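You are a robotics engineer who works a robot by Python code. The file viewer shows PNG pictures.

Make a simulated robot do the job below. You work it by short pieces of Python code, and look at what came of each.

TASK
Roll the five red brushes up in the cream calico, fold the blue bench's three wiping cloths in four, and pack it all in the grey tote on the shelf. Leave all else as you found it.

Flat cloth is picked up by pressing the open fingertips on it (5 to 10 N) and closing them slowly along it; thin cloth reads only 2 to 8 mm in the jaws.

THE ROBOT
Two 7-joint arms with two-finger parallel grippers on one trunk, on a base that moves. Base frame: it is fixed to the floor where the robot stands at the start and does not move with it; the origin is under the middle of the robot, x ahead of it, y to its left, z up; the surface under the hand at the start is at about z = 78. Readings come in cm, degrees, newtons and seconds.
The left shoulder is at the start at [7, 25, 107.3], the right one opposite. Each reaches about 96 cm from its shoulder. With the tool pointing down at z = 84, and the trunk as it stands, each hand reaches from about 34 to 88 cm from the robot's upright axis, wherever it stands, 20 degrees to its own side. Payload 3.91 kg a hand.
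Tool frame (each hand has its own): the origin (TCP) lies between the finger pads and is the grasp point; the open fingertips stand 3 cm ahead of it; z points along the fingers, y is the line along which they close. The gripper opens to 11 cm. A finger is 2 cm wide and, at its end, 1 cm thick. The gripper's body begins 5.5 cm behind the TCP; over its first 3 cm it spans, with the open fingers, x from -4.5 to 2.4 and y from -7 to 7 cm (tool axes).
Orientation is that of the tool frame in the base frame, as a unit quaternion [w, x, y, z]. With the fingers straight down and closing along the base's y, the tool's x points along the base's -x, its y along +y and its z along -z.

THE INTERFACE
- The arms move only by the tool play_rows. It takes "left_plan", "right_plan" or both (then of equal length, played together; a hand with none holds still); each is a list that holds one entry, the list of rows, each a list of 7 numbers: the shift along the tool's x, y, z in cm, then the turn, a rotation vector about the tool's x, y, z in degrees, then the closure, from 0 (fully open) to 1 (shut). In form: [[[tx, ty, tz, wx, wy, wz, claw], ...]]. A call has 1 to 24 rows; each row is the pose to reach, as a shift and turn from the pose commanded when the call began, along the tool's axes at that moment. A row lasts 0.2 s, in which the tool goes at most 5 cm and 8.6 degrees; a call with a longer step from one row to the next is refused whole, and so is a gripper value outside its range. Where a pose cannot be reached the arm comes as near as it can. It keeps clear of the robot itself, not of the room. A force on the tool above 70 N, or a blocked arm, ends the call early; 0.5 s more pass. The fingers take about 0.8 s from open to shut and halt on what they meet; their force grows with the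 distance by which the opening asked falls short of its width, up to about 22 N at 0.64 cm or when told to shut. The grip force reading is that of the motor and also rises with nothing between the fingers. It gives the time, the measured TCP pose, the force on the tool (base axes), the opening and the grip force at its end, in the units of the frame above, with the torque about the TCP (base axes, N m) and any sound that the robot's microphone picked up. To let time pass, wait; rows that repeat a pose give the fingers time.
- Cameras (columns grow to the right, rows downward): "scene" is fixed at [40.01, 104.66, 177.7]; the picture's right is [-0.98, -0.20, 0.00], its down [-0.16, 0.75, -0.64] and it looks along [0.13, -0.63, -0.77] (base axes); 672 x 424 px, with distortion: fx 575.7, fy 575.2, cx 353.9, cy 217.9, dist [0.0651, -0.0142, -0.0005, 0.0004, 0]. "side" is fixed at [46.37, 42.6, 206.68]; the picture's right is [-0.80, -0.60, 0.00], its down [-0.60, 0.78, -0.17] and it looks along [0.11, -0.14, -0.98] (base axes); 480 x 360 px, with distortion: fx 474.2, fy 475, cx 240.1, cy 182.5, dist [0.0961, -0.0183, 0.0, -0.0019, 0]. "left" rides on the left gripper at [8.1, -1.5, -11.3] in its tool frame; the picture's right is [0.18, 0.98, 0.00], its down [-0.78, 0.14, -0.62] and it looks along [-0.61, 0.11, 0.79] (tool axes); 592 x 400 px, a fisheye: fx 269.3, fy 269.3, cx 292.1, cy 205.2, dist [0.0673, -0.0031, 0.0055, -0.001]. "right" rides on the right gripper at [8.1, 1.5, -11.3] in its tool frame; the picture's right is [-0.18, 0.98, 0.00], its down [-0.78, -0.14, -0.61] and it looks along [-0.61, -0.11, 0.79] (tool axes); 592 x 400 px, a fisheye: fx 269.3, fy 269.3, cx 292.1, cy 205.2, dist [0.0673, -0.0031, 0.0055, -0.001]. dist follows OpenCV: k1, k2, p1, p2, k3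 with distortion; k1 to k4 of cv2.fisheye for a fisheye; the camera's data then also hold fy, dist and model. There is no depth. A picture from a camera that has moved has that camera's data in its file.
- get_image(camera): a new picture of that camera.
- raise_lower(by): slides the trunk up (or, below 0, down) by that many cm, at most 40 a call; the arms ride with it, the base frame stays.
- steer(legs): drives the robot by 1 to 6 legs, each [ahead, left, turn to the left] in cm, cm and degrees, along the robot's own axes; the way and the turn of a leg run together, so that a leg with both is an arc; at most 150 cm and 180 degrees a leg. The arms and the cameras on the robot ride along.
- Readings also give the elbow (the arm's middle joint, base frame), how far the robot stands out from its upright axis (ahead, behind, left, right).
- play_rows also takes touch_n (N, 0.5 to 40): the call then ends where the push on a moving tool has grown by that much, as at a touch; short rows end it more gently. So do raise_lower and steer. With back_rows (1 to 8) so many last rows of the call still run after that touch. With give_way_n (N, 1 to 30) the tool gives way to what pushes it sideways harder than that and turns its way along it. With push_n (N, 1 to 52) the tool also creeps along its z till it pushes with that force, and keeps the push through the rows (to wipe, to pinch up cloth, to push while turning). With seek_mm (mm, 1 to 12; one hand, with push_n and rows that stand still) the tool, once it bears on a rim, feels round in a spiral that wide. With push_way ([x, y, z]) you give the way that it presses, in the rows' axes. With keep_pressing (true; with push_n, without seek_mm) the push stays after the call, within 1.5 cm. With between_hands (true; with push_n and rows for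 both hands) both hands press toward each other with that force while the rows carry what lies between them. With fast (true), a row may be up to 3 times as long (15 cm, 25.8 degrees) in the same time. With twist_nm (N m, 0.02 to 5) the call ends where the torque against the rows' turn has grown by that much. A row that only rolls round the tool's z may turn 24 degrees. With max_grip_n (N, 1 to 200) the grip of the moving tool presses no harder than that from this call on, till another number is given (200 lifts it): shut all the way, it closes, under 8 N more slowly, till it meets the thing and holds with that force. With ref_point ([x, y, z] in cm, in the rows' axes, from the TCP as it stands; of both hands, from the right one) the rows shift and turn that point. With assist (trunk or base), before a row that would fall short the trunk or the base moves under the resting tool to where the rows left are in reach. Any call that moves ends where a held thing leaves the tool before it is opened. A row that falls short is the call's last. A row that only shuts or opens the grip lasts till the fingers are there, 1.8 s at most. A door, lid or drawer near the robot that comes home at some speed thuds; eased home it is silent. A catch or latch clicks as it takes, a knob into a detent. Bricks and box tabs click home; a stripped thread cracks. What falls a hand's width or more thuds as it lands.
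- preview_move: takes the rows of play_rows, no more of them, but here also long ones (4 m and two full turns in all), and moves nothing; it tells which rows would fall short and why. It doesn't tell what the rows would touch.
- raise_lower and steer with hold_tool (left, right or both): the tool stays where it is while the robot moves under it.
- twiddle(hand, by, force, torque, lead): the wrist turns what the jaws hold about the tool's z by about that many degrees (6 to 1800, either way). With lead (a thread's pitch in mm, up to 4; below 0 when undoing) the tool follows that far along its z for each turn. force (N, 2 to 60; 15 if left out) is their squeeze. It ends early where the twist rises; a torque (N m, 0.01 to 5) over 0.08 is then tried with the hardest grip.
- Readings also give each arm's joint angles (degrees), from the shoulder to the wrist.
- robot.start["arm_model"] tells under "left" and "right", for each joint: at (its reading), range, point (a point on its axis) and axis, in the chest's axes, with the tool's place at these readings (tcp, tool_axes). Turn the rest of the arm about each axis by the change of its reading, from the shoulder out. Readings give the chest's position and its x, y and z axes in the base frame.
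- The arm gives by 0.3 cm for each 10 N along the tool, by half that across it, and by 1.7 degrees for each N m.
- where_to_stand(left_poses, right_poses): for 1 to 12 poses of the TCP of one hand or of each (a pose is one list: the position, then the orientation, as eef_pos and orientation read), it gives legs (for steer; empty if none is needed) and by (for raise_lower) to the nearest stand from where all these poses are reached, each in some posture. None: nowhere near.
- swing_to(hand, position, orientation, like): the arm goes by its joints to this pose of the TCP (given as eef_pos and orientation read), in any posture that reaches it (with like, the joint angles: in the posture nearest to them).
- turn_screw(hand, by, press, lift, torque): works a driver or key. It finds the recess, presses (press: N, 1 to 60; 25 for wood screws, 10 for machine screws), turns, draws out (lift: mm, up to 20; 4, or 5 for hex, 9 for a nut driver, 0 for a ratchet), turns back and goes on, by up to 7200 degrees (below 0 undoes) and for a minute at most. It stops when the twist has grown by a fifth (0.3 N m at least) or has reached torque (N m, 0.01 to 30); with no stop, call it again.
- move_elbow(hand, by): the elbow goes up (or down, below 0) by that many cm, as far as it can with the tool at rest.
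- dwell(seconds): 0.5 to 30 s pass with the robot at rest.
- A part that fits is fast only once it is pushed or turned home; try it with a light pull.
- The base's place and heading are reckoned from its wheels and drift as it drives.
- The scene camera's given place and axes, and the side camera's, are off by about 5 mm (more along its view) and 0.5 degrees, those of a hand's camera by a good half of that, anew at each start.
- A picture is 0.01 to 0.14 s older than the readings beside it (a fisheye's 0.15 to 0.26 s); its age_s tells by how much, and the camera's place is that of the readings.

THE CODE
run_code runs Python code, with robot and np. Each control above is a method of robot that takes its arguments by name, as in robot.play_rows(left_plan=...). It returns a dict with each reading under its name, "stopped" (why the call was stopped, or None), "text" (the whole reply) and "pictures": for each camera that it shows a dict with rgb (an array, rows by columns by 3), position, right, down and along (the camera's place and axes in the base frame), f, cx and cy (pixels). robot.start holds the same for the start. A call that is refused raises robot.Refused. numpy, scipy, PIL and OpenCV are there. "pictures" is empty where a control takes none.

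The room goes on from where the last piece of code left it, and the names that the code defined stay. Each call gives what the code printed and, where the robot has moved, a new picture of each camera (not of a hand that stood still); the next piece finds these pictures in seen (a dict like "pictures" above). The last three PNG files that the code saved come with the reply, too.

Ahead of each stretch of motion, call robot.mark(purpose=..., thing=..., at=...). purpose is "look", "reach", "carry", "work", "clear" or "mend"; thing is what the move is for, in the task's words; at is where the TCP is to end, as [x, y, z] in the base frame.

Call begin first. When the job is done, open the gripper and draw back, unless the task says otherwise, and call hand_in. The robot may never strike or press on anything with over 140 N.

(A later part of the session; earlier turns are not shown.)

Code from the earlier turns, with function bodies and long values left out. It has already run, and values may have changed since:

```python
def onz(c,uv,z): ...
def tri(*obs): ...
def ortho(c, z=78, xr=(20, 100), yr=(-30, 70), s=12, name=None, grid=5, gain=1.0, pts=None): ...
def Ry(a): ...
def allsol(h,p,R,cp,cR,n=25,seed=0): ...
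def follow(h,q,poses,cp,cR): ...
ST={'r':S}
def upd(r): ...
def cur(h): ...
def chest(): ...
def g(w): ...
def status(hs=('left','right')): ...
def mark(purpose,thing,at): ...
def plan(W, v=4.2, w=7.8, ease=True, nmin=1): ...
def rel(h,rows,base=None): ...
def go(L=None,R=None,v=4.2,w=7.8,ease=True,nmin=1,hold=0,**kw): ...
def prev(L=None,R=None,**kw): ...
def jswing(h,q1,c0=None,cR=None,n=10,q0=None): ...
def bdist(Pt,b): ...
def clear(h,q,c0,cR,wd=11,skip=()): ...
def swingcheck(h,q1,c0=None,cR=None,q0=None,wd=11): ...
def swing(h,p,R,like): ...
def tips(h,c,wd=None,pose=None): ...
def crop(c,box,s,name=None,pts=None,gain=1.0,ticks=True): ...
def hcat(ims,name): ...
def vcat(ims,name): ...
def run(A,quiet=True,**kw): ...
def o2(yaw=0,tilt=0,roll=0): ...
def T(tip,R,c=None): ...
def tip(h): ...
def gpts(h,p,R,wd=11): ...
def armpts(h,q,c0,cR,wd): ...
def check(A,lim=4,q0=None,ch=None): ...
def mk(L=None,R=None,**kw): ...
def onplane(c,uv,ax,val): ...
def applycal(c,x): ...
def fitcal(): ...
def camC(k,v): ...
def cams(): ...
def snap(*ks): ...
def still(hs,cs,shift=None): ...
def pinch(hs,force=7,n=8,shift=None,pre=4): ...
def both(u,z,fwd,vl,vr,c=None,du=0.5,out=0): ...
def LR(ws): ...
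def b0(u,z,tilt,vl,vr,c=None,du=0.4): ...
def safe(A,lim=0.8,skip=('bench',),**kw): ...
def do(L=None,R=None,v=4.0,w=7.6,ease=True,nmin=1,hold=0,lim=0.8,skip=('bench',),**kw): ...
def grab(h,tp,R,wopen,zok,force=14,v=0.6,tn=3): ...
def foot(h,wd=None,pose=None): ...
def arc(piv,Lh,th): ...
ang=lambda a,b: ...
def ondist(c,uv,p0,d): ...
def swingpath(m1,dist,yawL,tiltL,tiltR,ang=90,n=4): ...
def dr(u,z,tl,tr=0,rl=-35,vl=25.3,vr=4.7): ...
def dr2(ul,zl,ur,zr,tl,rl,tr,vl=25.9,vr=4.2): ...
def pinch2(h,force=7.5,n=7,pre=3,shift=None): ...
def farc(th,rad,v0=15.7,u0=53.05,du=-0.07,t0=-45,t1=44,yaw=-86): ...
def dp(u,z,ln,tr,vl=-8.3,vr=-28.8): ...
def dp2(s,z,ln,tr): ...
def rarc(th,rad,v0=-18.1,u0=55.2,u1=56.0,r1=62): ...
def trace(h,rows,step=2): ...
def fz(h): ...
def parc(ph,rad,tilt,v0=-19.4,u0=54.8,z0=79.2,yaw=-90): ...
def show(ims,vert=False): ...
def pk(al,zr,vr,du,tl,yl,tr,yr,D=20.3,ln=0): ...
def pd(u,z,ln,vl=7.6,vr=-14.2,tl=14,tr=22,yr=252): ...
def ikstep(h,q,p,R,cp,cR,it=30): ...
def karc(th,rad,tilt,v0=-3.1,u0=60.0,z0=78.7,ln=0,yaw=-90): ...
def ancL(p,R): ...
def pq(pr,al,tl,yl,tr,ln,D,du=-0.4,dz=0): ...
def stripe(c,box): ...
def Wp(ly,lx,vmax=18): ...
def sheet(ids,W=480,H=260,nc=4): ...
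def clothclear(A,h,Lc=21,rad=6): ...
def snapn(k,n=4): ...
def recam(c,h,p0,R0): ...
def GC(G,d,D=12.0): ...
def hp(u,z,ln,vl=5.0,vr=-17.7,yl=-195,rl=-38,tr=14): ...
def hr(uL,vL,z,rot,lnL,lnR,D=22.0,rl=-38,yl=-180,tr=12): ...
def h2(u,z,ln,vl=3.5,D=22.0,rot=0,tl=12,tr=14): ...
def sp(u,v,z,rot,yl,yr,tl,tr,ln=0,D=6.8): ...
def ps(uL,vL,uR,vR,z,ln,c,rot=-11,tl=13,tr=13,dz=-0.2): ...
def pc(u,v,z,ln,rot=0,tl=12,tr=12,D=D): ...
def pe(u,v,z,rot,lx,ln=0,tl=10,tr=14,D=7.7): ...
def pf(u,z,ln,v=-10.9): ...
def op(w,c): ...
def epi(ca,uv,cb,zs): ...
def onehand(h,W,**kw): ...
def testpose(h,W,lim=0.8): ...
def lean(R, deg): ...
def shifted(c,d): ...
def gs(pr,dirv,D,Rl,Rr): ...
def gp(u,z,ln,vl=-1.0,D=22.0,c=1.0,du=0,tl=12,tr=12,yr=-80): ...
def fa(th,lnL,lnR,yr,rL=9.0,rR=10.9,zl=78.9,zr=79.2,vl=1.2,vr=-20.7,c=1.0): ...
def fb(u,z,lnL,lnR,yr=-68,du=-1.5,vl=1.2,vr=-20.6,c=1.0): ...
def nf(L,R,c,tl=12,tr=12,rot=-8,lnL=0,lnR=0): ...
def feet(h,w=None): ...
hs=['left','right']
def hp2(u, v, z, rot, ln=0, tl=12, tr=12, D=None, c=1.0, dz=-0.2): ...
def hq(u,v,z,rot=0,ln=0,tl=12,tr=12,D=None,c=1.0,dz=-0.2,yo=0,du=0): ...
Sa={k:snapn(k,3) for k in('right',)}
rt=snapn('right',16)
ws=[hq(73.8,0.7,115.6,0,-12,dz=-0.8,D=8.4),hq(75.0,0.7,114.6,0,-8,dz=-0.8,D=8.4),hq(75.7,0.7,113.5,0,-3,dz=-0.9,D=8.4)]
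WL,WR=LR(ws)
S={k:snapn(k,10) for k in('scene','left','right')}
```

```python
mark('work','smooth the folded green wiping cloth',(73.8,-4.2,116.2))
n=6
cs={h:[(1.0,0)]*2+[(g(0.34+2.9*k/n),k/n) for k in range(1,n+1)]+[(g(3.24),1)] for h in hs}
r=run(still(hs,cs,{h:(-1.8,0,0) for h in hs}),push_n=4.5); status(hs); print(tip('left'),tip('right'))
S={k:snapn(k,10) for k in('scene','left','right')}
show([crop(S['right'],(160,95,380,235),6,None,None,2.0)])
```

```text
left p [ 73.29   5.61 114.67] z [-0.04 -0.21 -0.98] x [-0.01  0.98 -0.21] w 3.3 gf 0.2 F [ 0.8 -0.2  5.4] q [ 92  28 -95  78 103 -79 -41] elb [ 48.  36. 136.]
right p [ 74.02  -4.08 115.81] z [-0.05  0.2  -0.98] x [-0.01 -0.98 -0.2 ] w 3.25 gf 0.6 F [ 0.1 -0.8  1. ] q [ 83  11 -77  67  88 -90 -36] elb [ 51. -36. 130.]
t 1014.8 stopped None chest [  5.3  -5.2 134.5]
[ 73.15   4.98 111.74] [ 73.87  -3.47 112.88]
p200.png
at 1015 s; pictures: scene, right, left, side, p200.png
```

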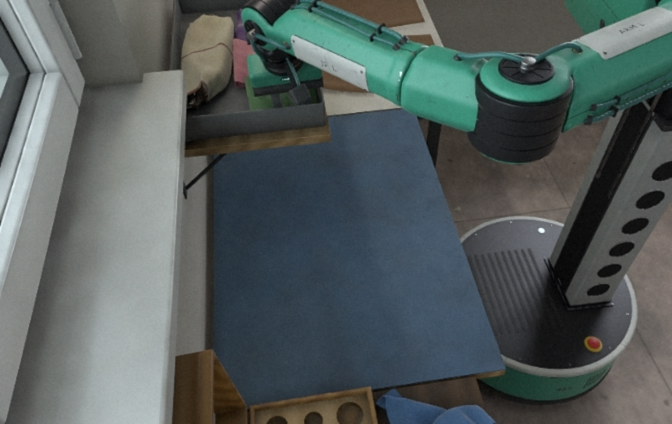

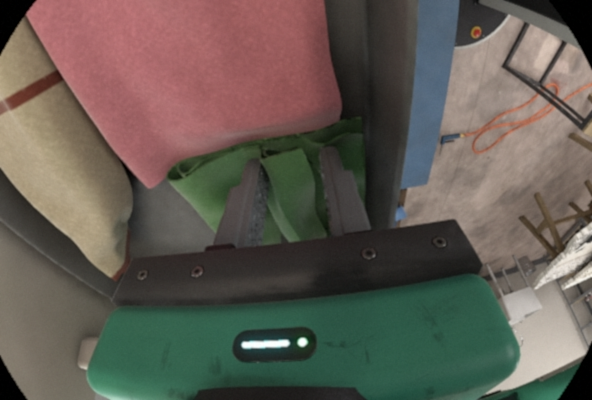

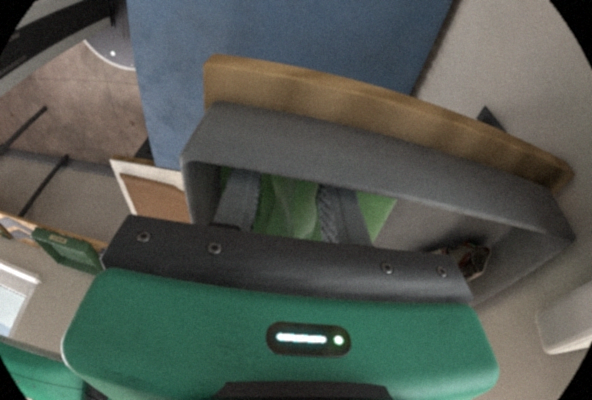

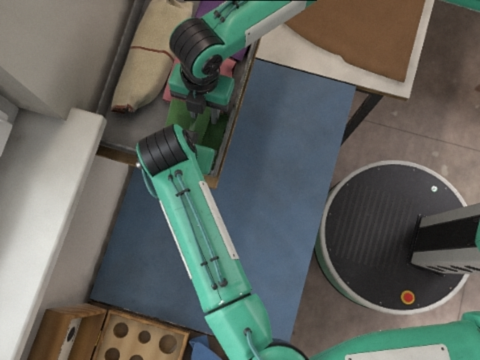

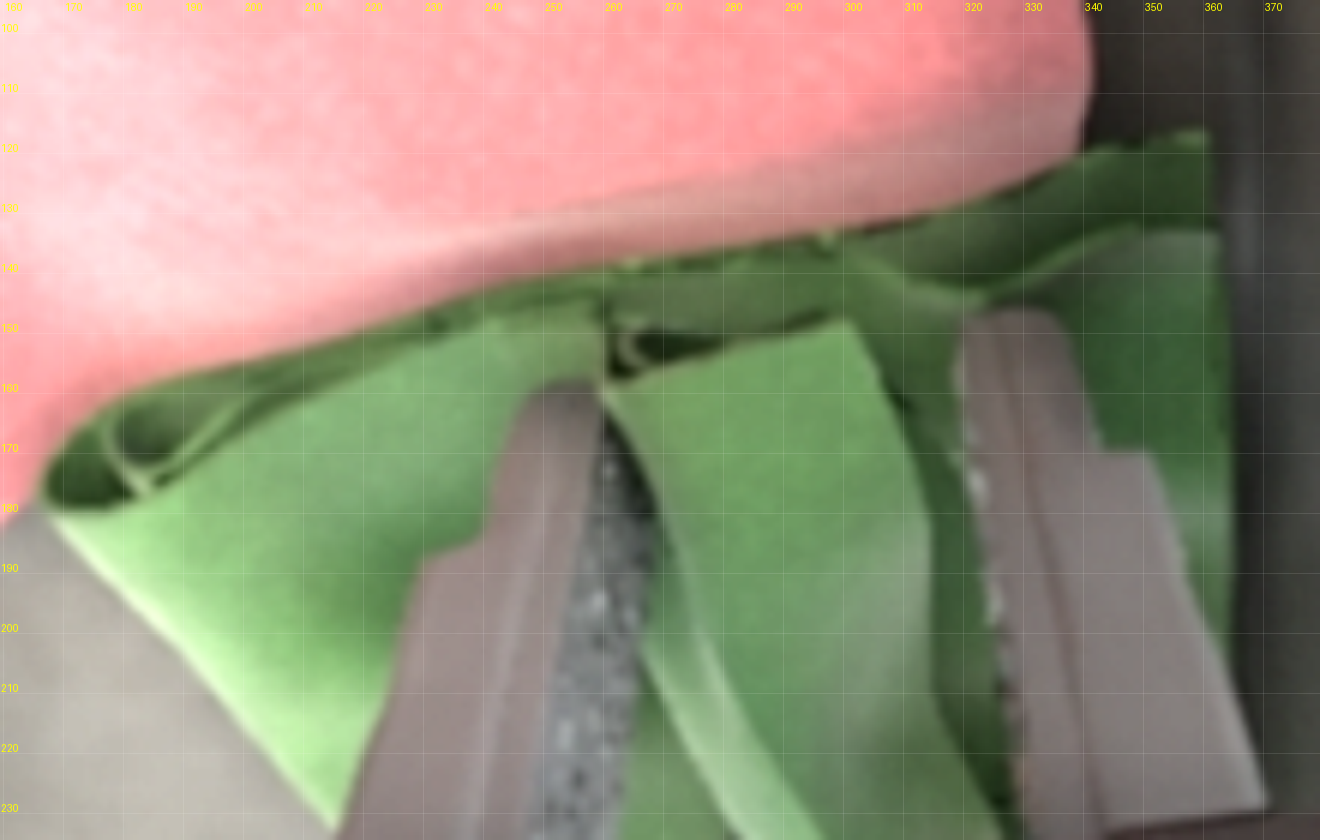

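```python
mark('clear','green wiping cloth',(51,27,121))
Rr=o2(90,12)
WL=[T((73.1,5.0,115),cur('left')[1],g(3.3)),T((72,6.5,120.5),o2(-88,10),g(4)),T((63,17,122),o2(-65,5),g(6)),T((51,27,118),o2(-45,0),g(8))]
WR=[T((73.9,-3.5,115.4),cur('right')[1],g(3.25)),T((73.9,-3.7,117.5),Rr,g(2.0)),T((73.9,-3.7,117.5),Rr,g(1.0)),T((73.9,-3.7,117.5),Rr,g(1.0))]
r=do(WL,WR,v=[1.8,3,4,4],w=7,lim=0.0); status(hs)
S={k:snapn(k,10) for k in('scene','side','right')}
show([crop(S['right'],(170,70,380,235),4.6,None,None,1.8),ortho(S['side'],112.9,(66,86),(-9,11),38,None,1,1.8)])
show([crop(S['scene'],(225,45,330,125),9,None,None,2.0)])
```

```text
OK rows 13 arm-arm 3.8 {('left', 'shelf'): (0.4, 0, 24), ('left', 'toteF'): (1.0, 2, 20), ('left', 'toteL'): (0.8, 0, 25), ('right', 'shelf'): (1.5, 0, 20), ('right', 'toteF'): (2.0, 0, 24)} [] [] {'left': [108, 69, -101, 124, 98, -91, 10], 'right': [86, 12, -76, 68, 88, -91, -34]}
left p [ 51.09  27.02 120.84] z [-0.  0. -1.] x [-0.7   0.71  0.  ] w 8.08 gf 0.1 F [-0.2 -0.2  0.3] q [ 108   68 -101  124   98  -91   10] elb [ 28.  56. 139.]
right p [ 73.87  -4.25 120.39] z [-0.    0.21 -0.98] x [ 0.   -0.98 -0.21] w 1.01 gf 0.0 F [-0.5 -1.1  1. ] q [ 86  12 -75  69  88 -91 -34] elb [ 51. -37. 132.]
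t 1019.4 stopped None chest [  5.2  -5.1 134.5]
p201.png
p202.png
at 1019 s; pictures: scene, right, left, side, p201.png, p202.png
```

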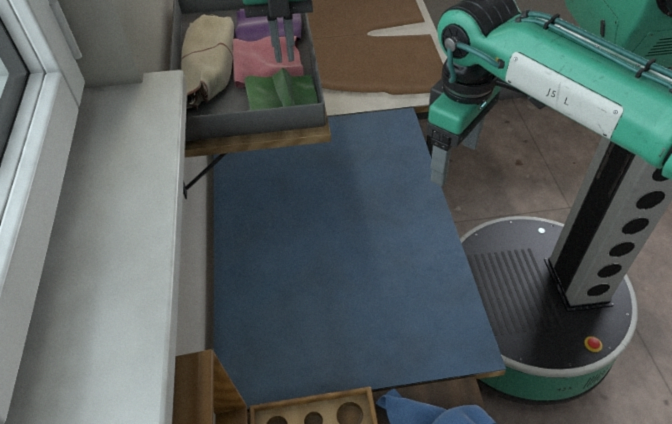

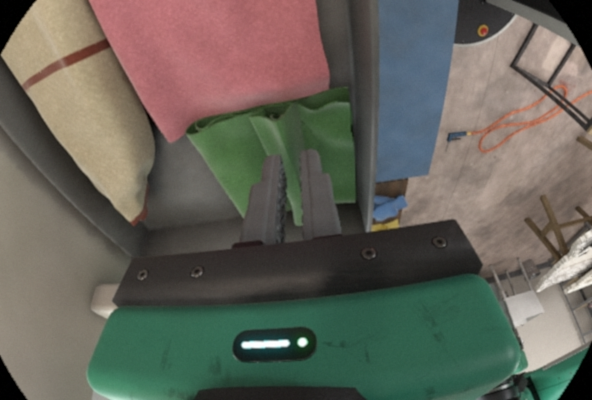

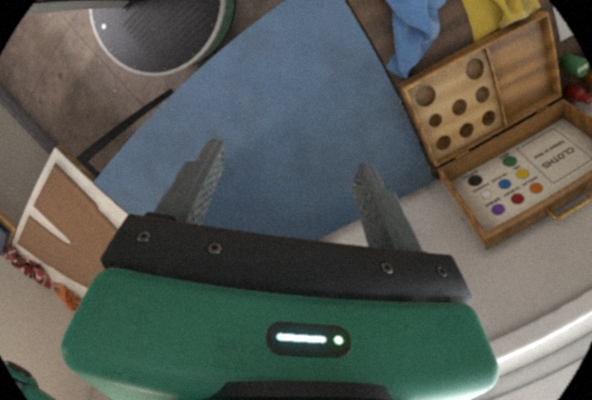

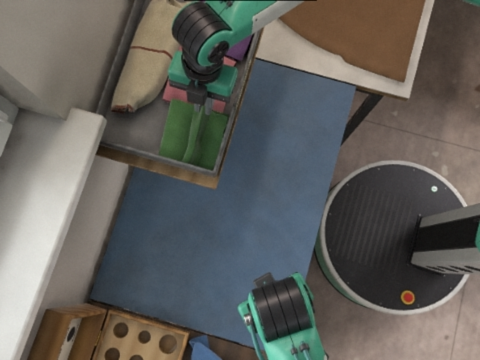

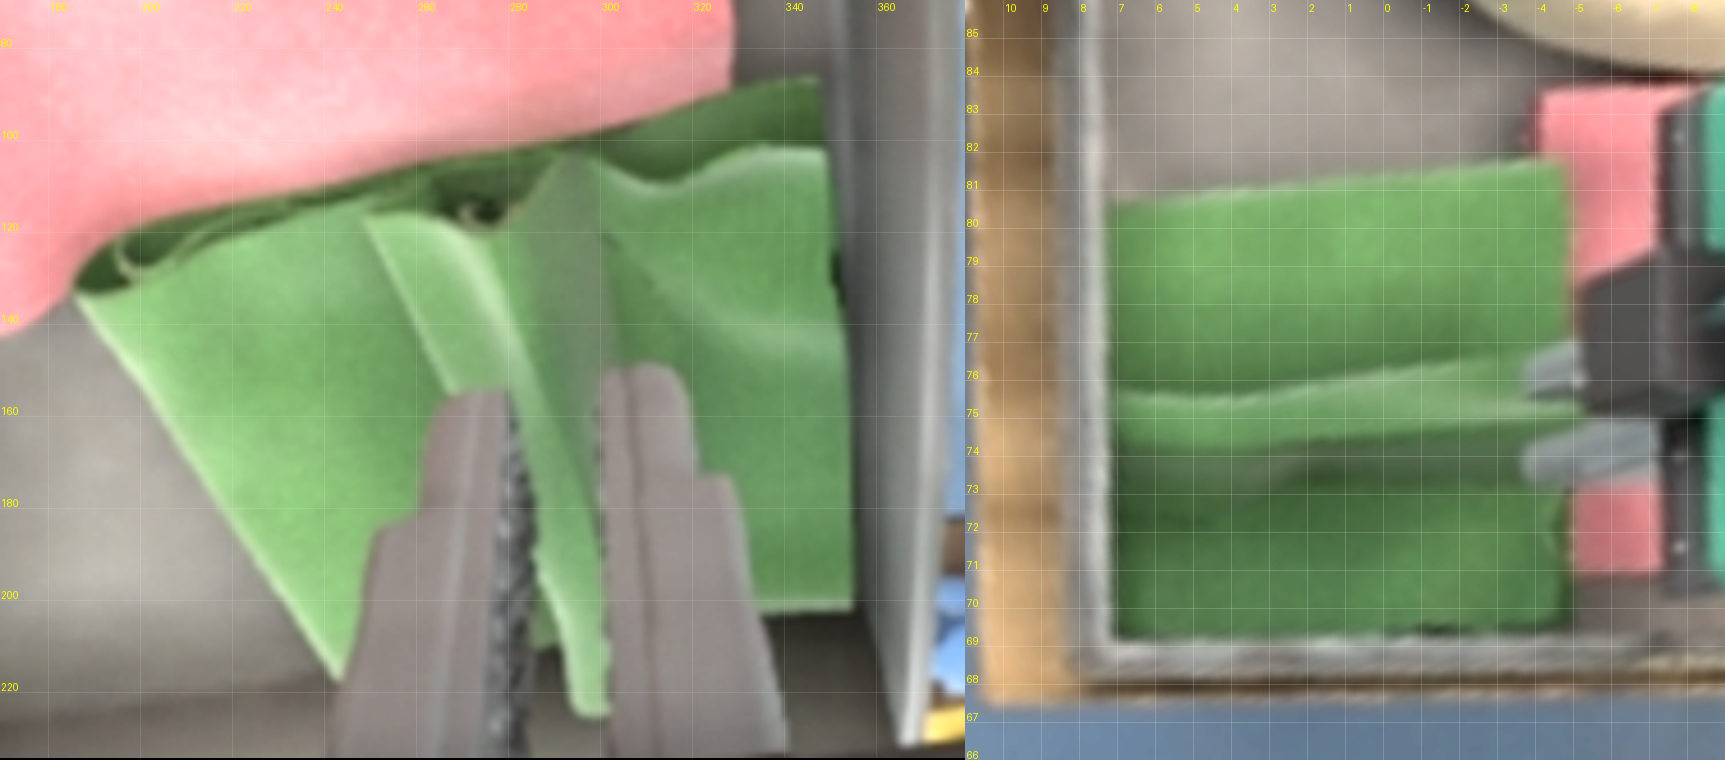

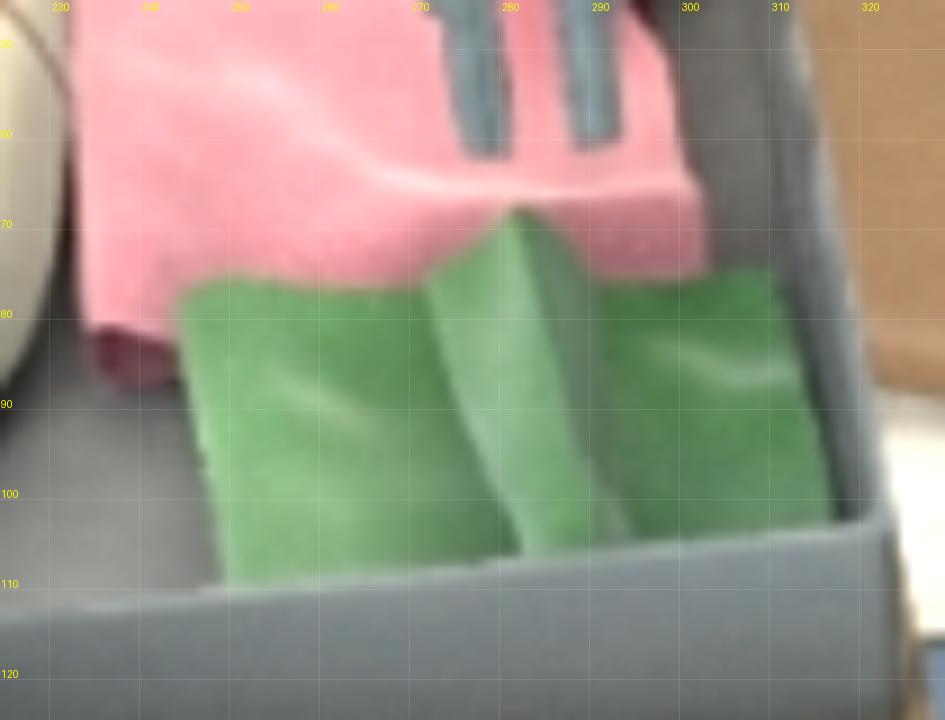

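```python
print('apex',tri((S['right'],(275,120)),(S['scene'],(281,68))),'ear',tri((S['right'],(295,103)),(S['scene'],(289,74))))
mark('mend','hem of the folded green wiping cloth',(74.6,-1.2,116.3))
Rv=o2(90,3)
r=do(None,[T((74.5,-1.6,116),o2(90,5),g(2.4)),T((74.55,-1.0,113.25),Rv,g(2.4))],v=[1.5,1.3],lim=0.3)
r=do(None,[(None,None,g(1.2)),(None,None,1.0)],ease=False,hold=2,lim=0.3); status(['right'])
Sa=snapn('right',4)
if ST['r']['right_gripper_width']>0.15:
    mark('work','match the edges of the folded green wiping cloth',(72.5,-1.2,116.5))
    r=do(None,[T((73.8,-1.0,115.2),Ry(8)@Rv,1.0),T((71.9,-1.0,115.6),Ry(18)@Rv,1.0)],v=0.9,w=5,lim=0.2); status(['right'])
S={k:snapn(k,8) for k in('scene','right')}
show([crop(Sa,(170,70,380,215),4.2,None,None,1.8),crop(S['right'],(170,70,380,215),4.2,None,None,1.8)])
show([crop(S['scene'],(225,45,330,125),9,None,None,2.0)])
```

```text
apex (array([ 74.58,  -5.26, 114.42]), [0.02, 0.02]) ear (array([ 73.21,  -5.4 , 112.89]), [0.07, 0.07])
OK rows 6 arm-arm 26.5 {('right', 'shelf'): (1.4, 5, 24)} [] [] {'right': [86, 4, -81, 60, 84, -93, -35]}
OK rows 3 arm-arm 26.6 {('right', 'shelf'): (1.4, 2, 24)} [] [] {'right': [86, 4, -80, 60, 83, -93, -35]}
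right p [ 74.63  -1.18 116.24] z [ 0.    0.05 -1.  ] x [-0.   -1.   -0.05] w 0.44 gf 22.9 F [-0.5 -0.1  0.9] q [ 86   5 -80  61  83 -93 -34] elb [ 52. -32. 132.]
t 1022.0 stopped None chest [  5.2  -5.  134.5]
OK rows 6 arm-arm 26.9 {('right', 'shelf'): (1.9, 0, 20), ('right', 'toteF'): (1.7, 5, 24)} [] [] {'right': [87, -2, -78, 45, 95, -106, -40]}
right p [ 72.83  -1.16 118.46] z [-0.31  0.05 -0.95] x [-0.01 -1.   -0.05] w 0.42 gf 22.4 F [ 0.7 -0.2 -0.2] q [  87   -1  -77   47   94 -107  -40] elb [ 52. -28. 133.]
t 1023.7 stopped None chest [  5.2  -5.  134.6]
p203.png
p204.png
at 1024 s; pictures: scene, right, side, p203.png, p204.png
```

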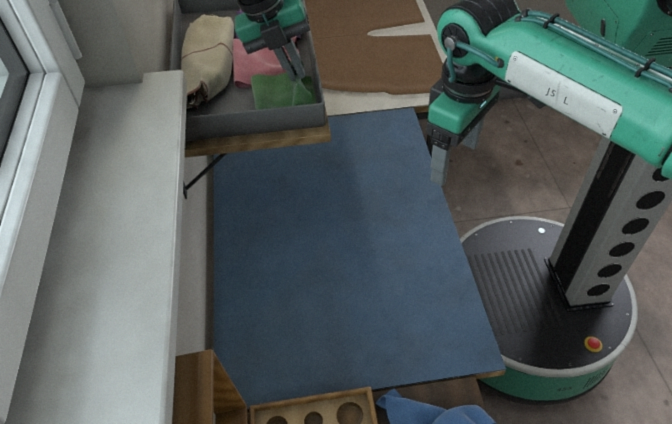

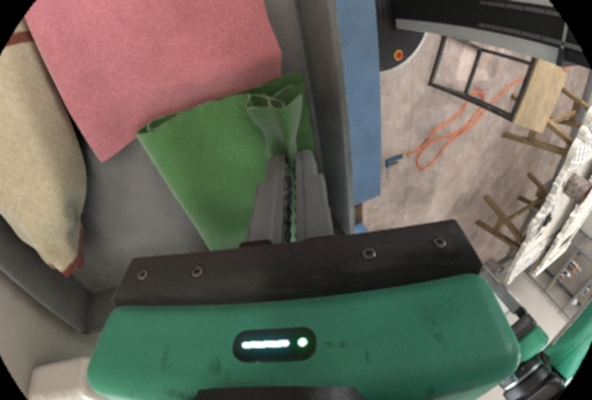

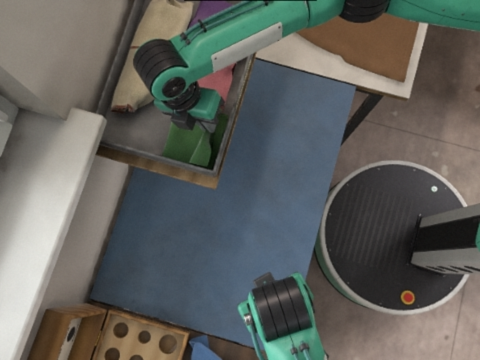

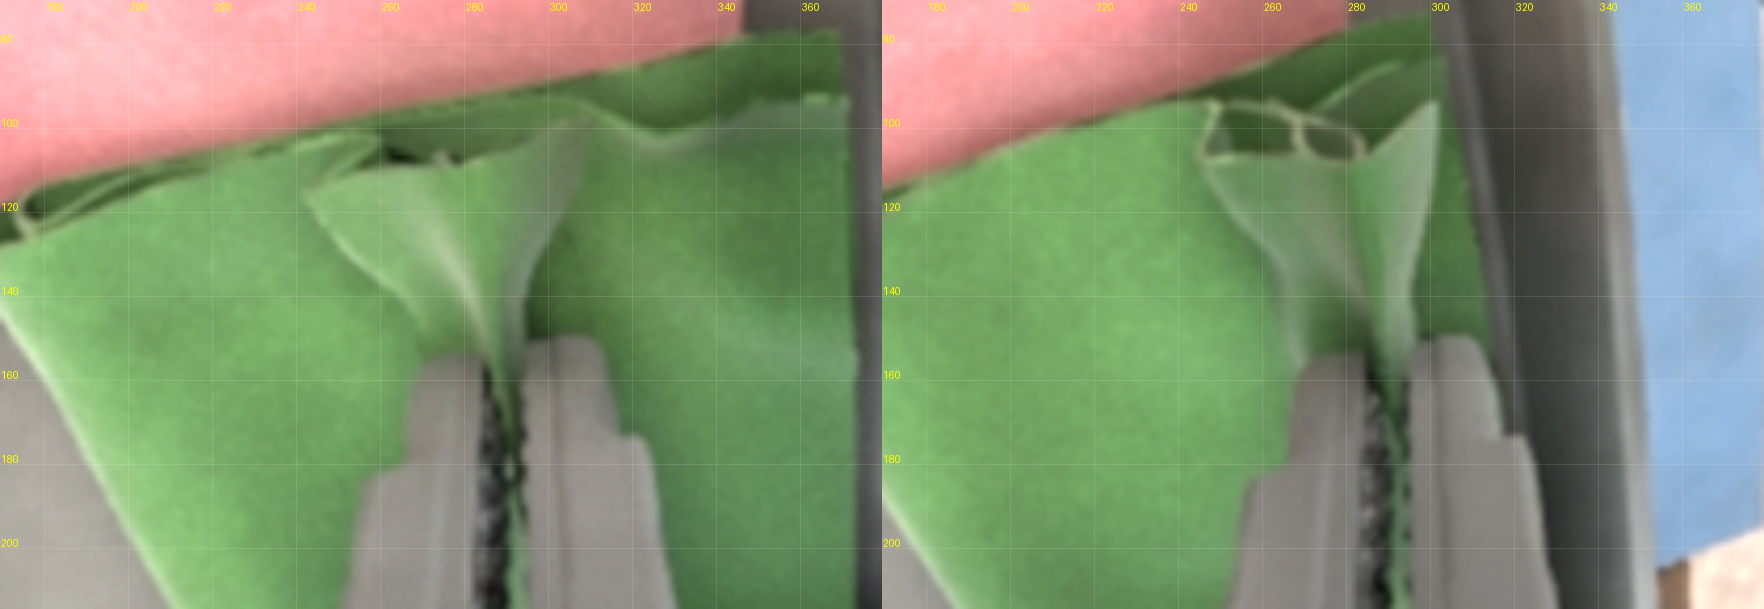

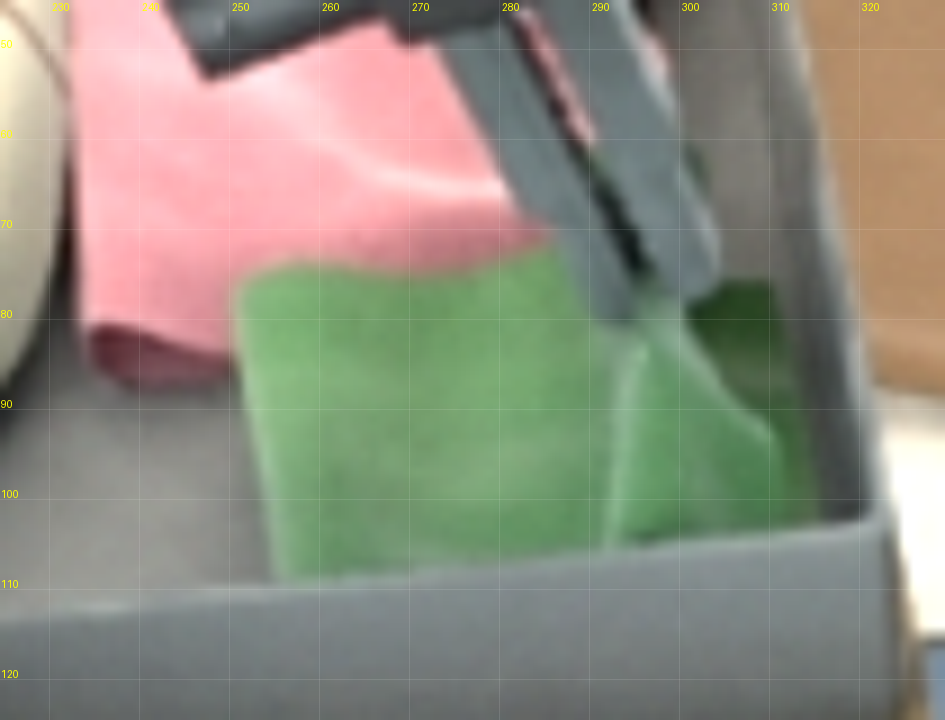

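```python
r=do(None,[T((72.0,-1.0,114.6),Ry(16)@Rv,1.0),T((72.4,-1.0,113.5),Ry(9)@Rv,1.0)],v=0.8,w=5,lim=0.2); status(['right'])
mark('clear','green wiping cloth',(70,-5,125))
r=do(None,[T((72.3,-1.0,113.7),Ry(8)@Rv,g(1.6)),T((72.4,-1.1,116),Ry(6)@Rv,g(2.0)),T((71.5,-3.5,121),o2(88,6),g(3.0))],v=[0.6,1.5,2.5],w=5,lim=0.2); status(['right'])
S={k:snapn(k,10) for k in('scene','side','right')}
show([crop(S['right'],(160,60,370,225),4.6,None,None,1.8),ortho(S['side'],112.9,(66,86),(-9,11),38,None,1,1.8)])
show([crop(S['scene'],(225,45,330,125),9,None,None,2.0)])
```

```text
OK rows 4 arm-arm 27.2 {('right', 'shelf'): (1.5, 3, 20), ('right', 'toteF'): (1.8, 0, 24)} [] [] {'right': [85, 2, -79, 56, 89, -99, -36]}
right p [ 72.87  -1.11 116.46] z [-0.16  0.05 -0.99] x [-0.01 -1.   -0.05] w 0.42 gf 21.7 F [-0.1 -0.7  0.5] q [ 85   3 -79  57  89 -99 -36] elb [ 51. -30. 132.]
t 1024.9 stopped None chest [  5.2  -5.  134.6]
OK rows 6 arm-arm 26.4 {('right', 'shelf'): (1.6, 0, 20), ('right', 'toteF'): (1.2, 2, 24)} [] [] {'right': [89, 11, -76, 71, 88, -98, -28]}
right p [ 71.41  -3.87 123.97] z [ 0.    0.11 -0.99] x [-0.03 -0.99 -0.11] w 3.11 gf 0.1 F [-0.4 -0.5  0.1] q [ 90  12 -76  72  88 -98 -27] elb [ 51. -36. 135.]
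t 1026.9 stopped None chest [  5.2  -5.1 134.5]
p205.png
p206.png
at 1027 s; pictures: scene, right, side, p205.png, p206.png
```

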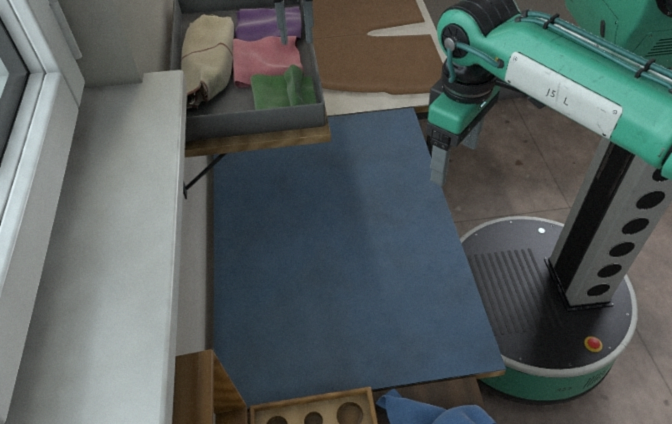

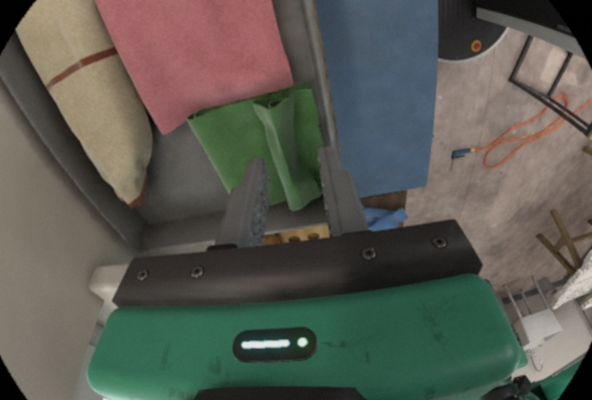

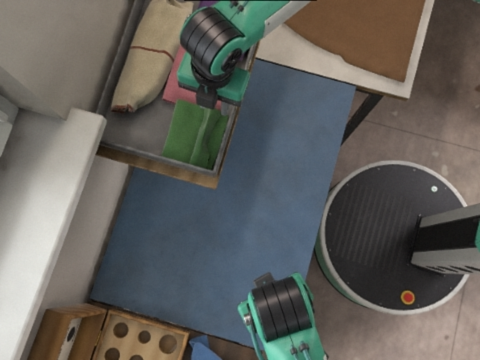

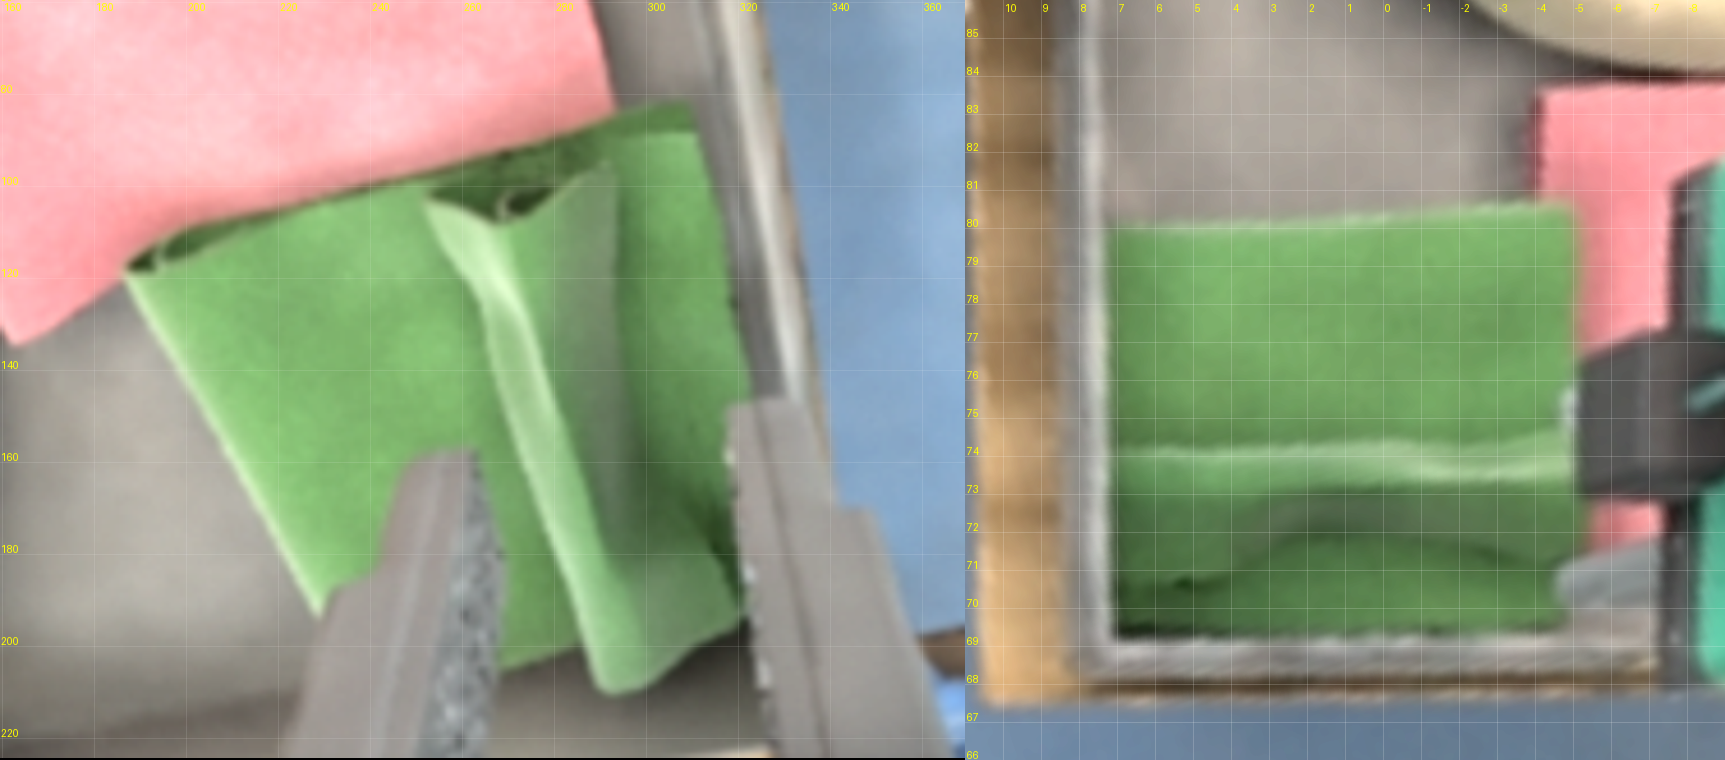

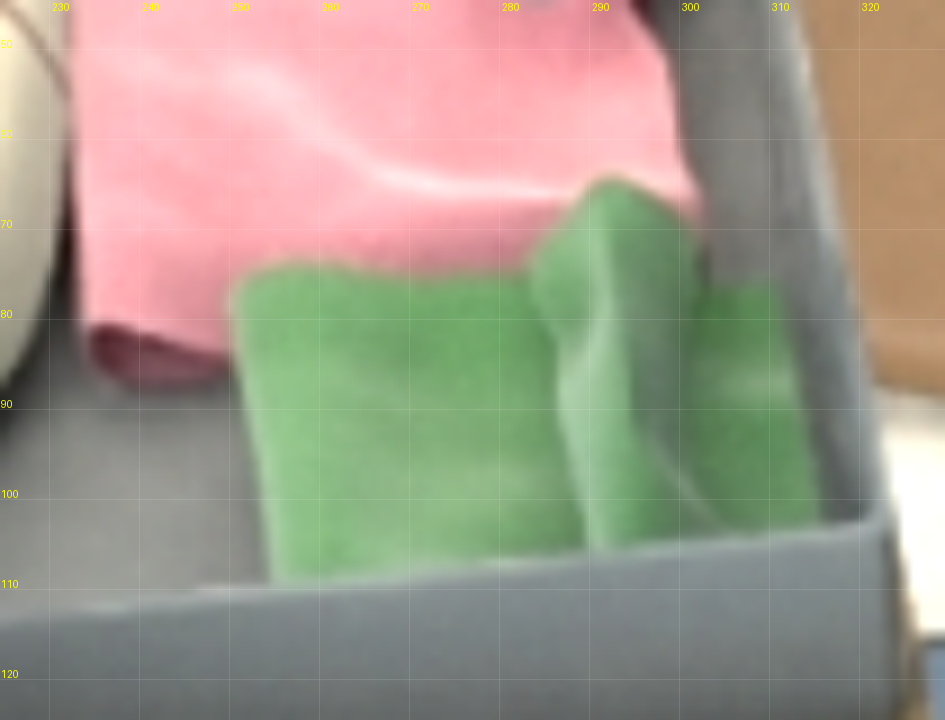

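```python
sc,rt,sd=S['scene'],S['right'],S['side']
print('apex R',tri((rt,(268,108)),(sc,(292,64.5))),'ear R',tri((rt,(292,96)),(sc,(302,70))),'valley',tri((rt,(252,104)),(sc,(283.5,75))))
print('crease R',tri((rt,(186,119)),(sc,(250,77))))
print('apex L',[onz(rt,(292,210),z).round(1).tolist() for z in(113,114,115)])
show([crop(snapn('scene',12),(165,0,335,145),6,None,None,1.7),crop(snapn('right',8),(20,0,360,240),2.6,None,None,1.4)])
```

```text
apex R (array([ 72.67,  -5.18, 115.04]), [0.12, 0.12]) ear R (array([ 70.87,  -5.19, 113.66]), [0.03, 0.03]) valley (array([ 74.32,  -5.05, 113.03]), [0.01, 0.01])
crease R (array([ 80.41,  -5.31, 113.04]), [0.01, 0.01])
apex L [[73.8, 7.9, 113.0], [73.6, 6.9, 114.0], [73.4, 5.9, 115.0]]
p207.png
at 1027 s; pictures: p207.png
```

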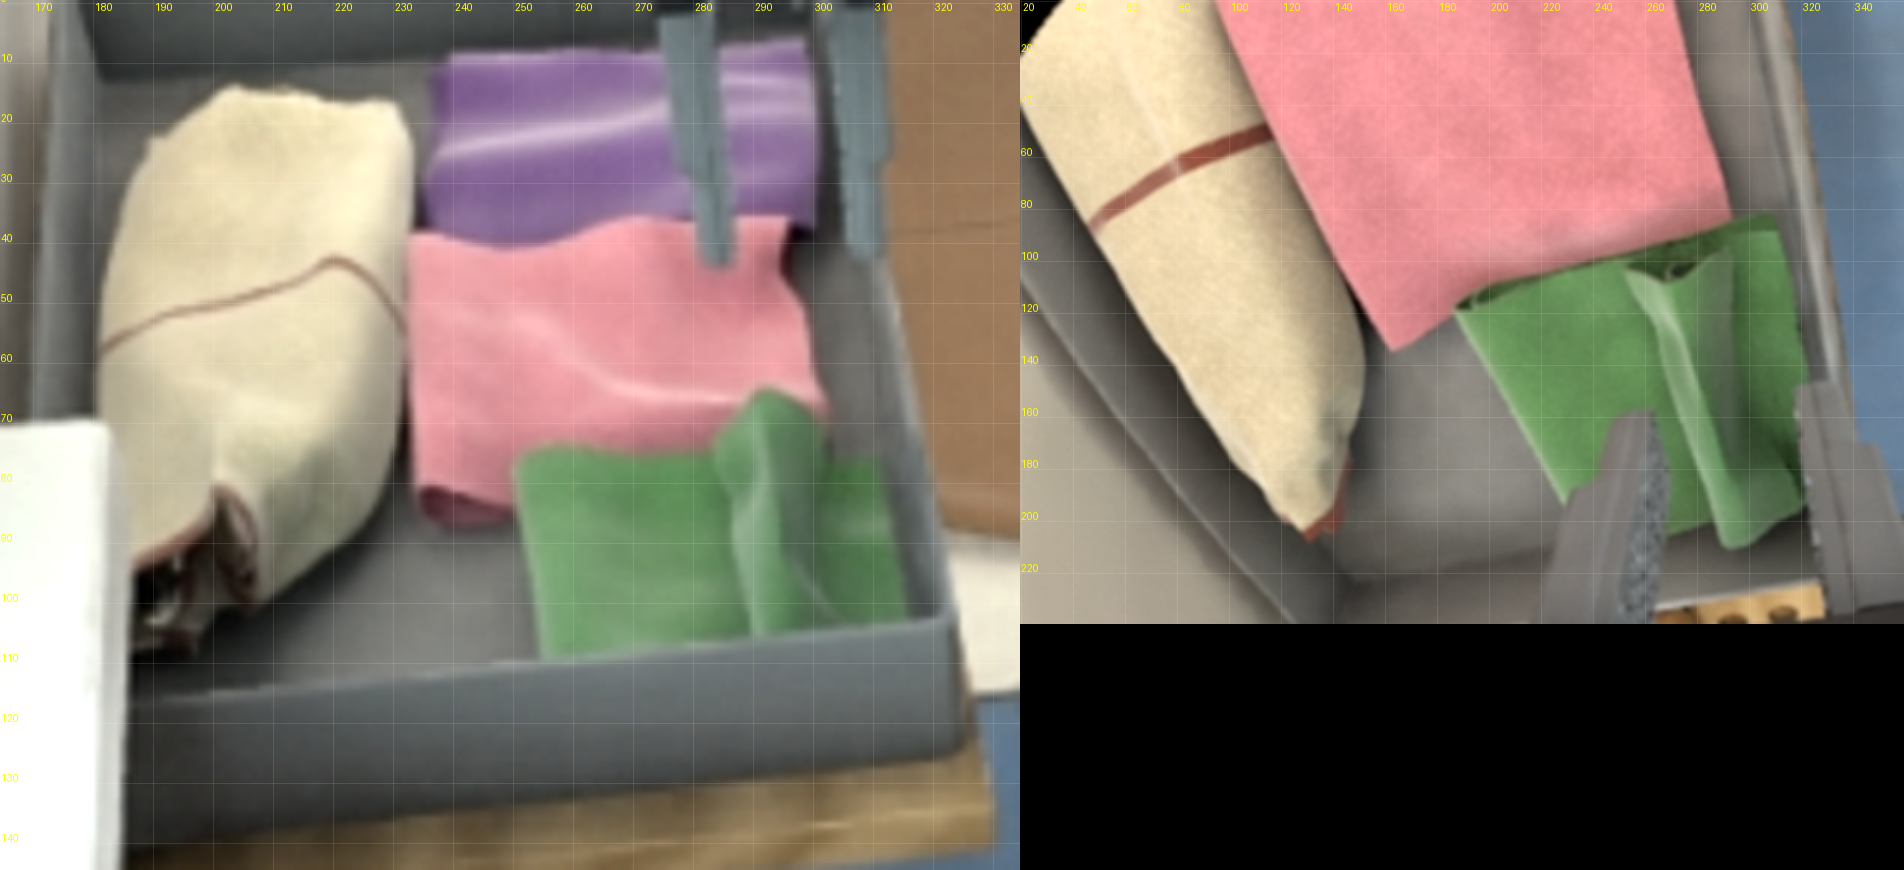

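```python
mark('mend','curled inner corner of the folded green wiping cloth',(78,0.5,123))
Rv=o2(90,3)
r=do(None,[T((72.8,-0.5,117),o2(90,4),g(2.3)),T((73.1,0.8,113.5),Rv,g(2.2))],v=[2.2,1.3],lim=0.3)
r=do(None,[(None,None,g(1.1)),(None,None,1.0)],ease=False,hold=2,lim=0.3); status(['right'])
if ST['r']['right_gripper_width']>0.15:
    r=do(None,[T((73.9,0.8,116.5),Ry(4)@Rv,1.0),T((76,0.8,119.3),Ry(8)@Rv,1.0),T((78.3,0.8,120.5),Ry(10)@Rv,1.0)],v=1.6,w=5,lim=0.2); robot.dwell(seconds=0.5); status(['right'])
S={k:snapn(k,8) for k in('scene','right')}
show([crop(S['right'],(200,50,400,215),4.8,None,None,1.8),crop(S['scene'],(225,30,330,125),8.3,None,None,2.0)])
```

```text
OK rows 7 arm-arm 24.2 {('right', 'shelf'): (1.6, 6, 24), ('right', 'toteF'): (1.5, 2, 24)} [] [] {'right': [86, 3, -81, 61, 84, -93, -32]}
OK rows 3 arm-arm 24.2 {('right', 'shelf'): (1.6, 0, 24)} [] [] {'right': [86, 3, -81, 62, 84, -93, -32]}
right p [ 73.13   0.66 116.52] z [ 0.    0.06 -1.  ] x [-0.   -1.   -0.06] w 0.38 gf 22.3 F [ 0.1 -0.4  0.9] q [ 86   4 -81  63  84 -93 -31] elb [ 52. -31. 132.]
t 1029.5 stopped None chest [  5.2  -5.  134.5]
OK rows 7 arm-arm 24.4 {('right', 'shelf'): (2.5, 0, 20)} [] [] {'right': [95, -15, -80, 16, 91, -104, -57]}
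right p [ 79.02   0.84 123.48] z [-0.17  0.04 -0.98] x [-0.   -1.   -0.04] w 0.38 gf 22.5 F [ 0.  -0.2  0. ] q [  94  -14  -78   19   88 -104  -56] elb [ 50. -19. 138.]
t 1031.4 stopped None chest [  5.2  -4.9 134.5]
p208.png
at 1032 s; pictures: scene, right, side, p208.png
```

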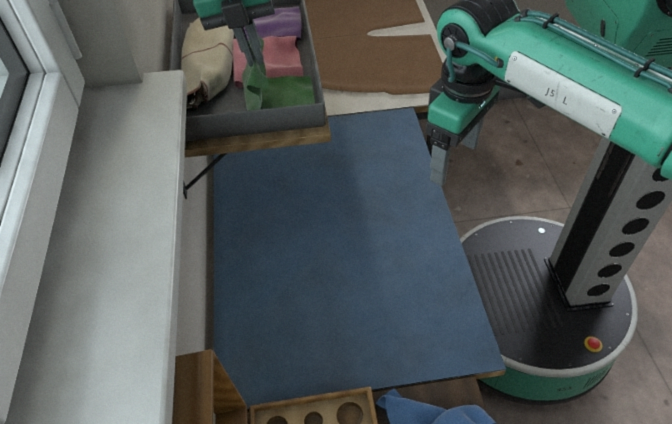

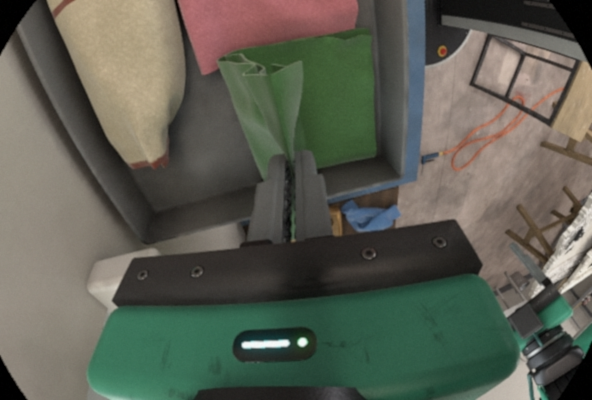

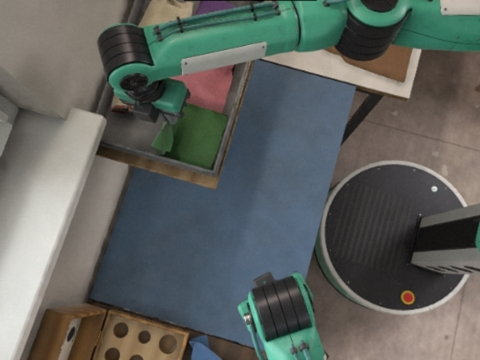

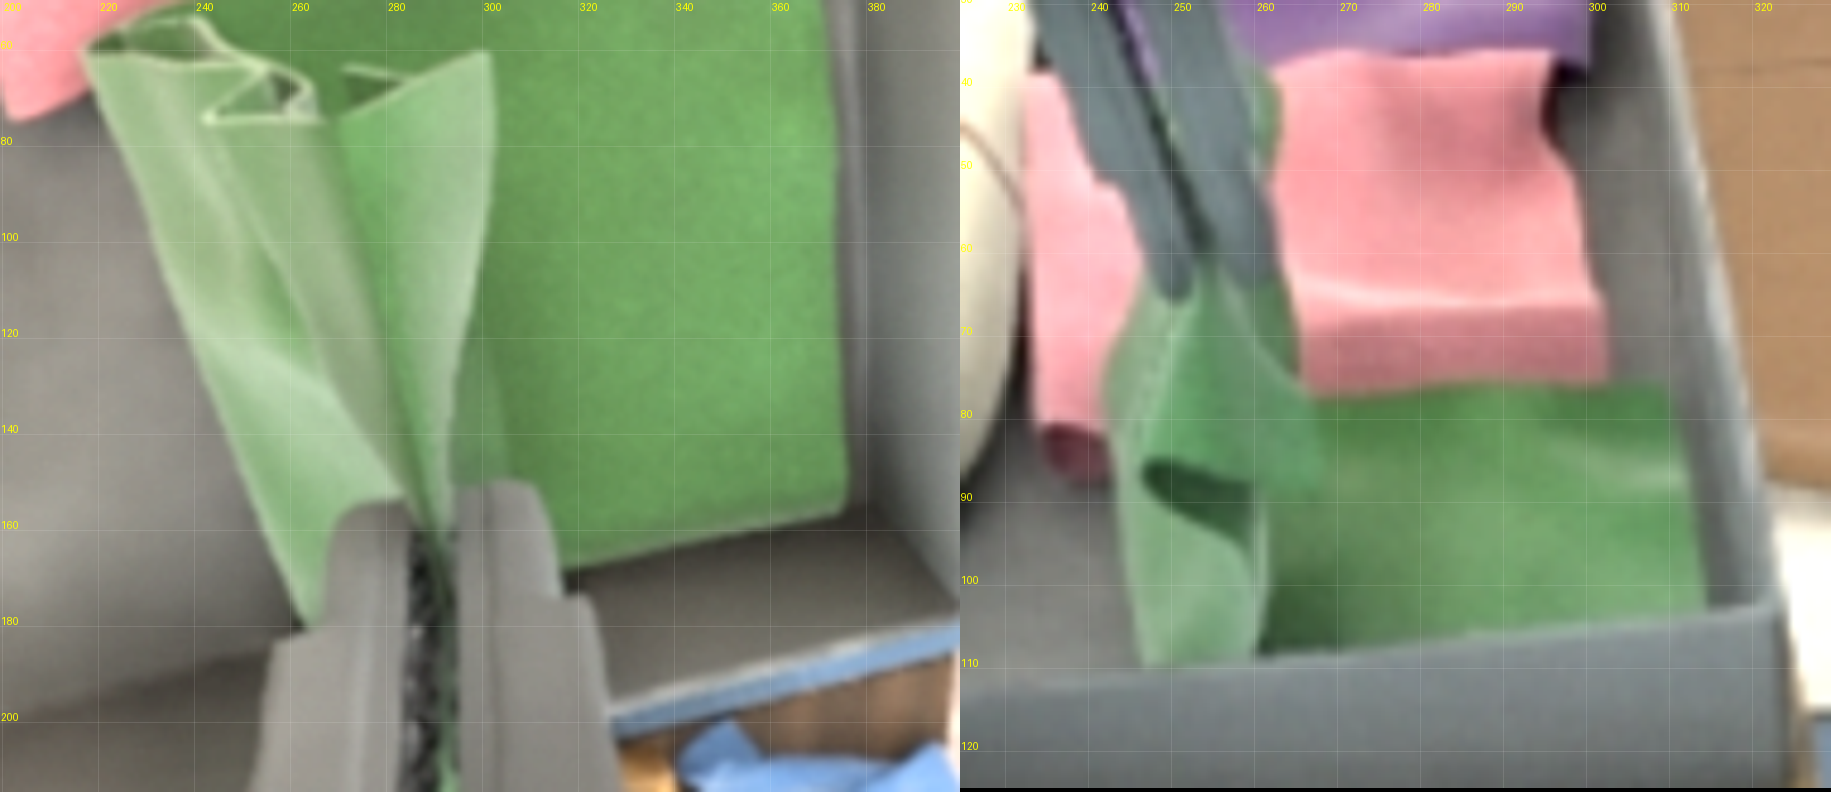

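```python
mark('work','fold the green wiping cloth shut',(73,0.6,116.6))
r=do(None,[T((77.6,0.8,118),Ry(4)@Rv,1.0),T((74.6,0.8,116.6),Ry(10)@Rv,1.0),T((71.8,0.8,116.0),Ry(17)@Rv,1.0),T((72.0,0.8,114.8),Ry(16)@Rv,1.0),T((72.8,0.8,113.6),Ry(10)@Rv,1.0)],v=[1.5,1.4,1.2,0.8,0.8],w=5,lim=0.2); status(['right'])
Sa=snapn('right',4)
mark('clear','green wiping cloth',(70,-5,125))
r=do(None,[T((72.7,0.8,113.8),Ry(9)@Rv,g(1.7)),T((72.8,0.6,116.2),Ry(6)@Rv,g(2.2)),T((71.5,-3.5,121),o2(88,6),g(3.0))],v=[0.6,1.5,2.5],w=5,lim=0.2); status(['right'])
S={k:snapn(k,10) for k in('scene','side','right')}
show([crop(S['right'],(160,60,370,225),4.6,None,None,1.8),ortho(S['side'],112.9,(66,86),(-9,11),38,None,1,1.8)])
show([crop(Sa,(190,40,380,200),4.5,None,None,1.8),crop(S['scene'],(225,45,330,125),9,None,None,2.0)])
```

```text
OK rows 11 arm-arm 25.7 {('right', 'shelf'): (1.6, 10, 20), ('right', 'toteF'): (1.7, 6, 24)} [] [] {'right': [86, -1, -79, 51, 90, -100, -38]}
right p [ 73.1    0.51 116.57] z [-0.18  0.06 -0.98] x [-0.01 -1.   -0.06] w 0.38 gf 21.9 F [ 0.1 -0.5  0.4] q [  85    0  -78   52   90 -100  -37] elb [ 52. -28. 132.]
t 1034.8 stopped None chest [  5.2  -5.  134.5]
OK rows 6 arm-arm 25.3 {('right', 'shelf'): (1.6, 0, 20), ('right', 'toteF'): (1.5, 2, 24)} [] [] {'right': [89, 11, -76, 71, 88, -98, -28]}
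right p [ 71.45  -3.74 124.  ] z [ 0.01  0.1  -0.99] x [-0.03 -0.99 -0.1 ] w 3.02 gf 0.1 F [-0.1 -0.3  0.3] q [ 90  11 -76  72  88 -98 -27] elb [ 51. -36. 135.]
t 1036.5 stopped None chest [  5.2  -5.1 134.6]
p209.png
p210.png
at 1036 s; pictures: scene, right, side, p209.png, p210.png
```

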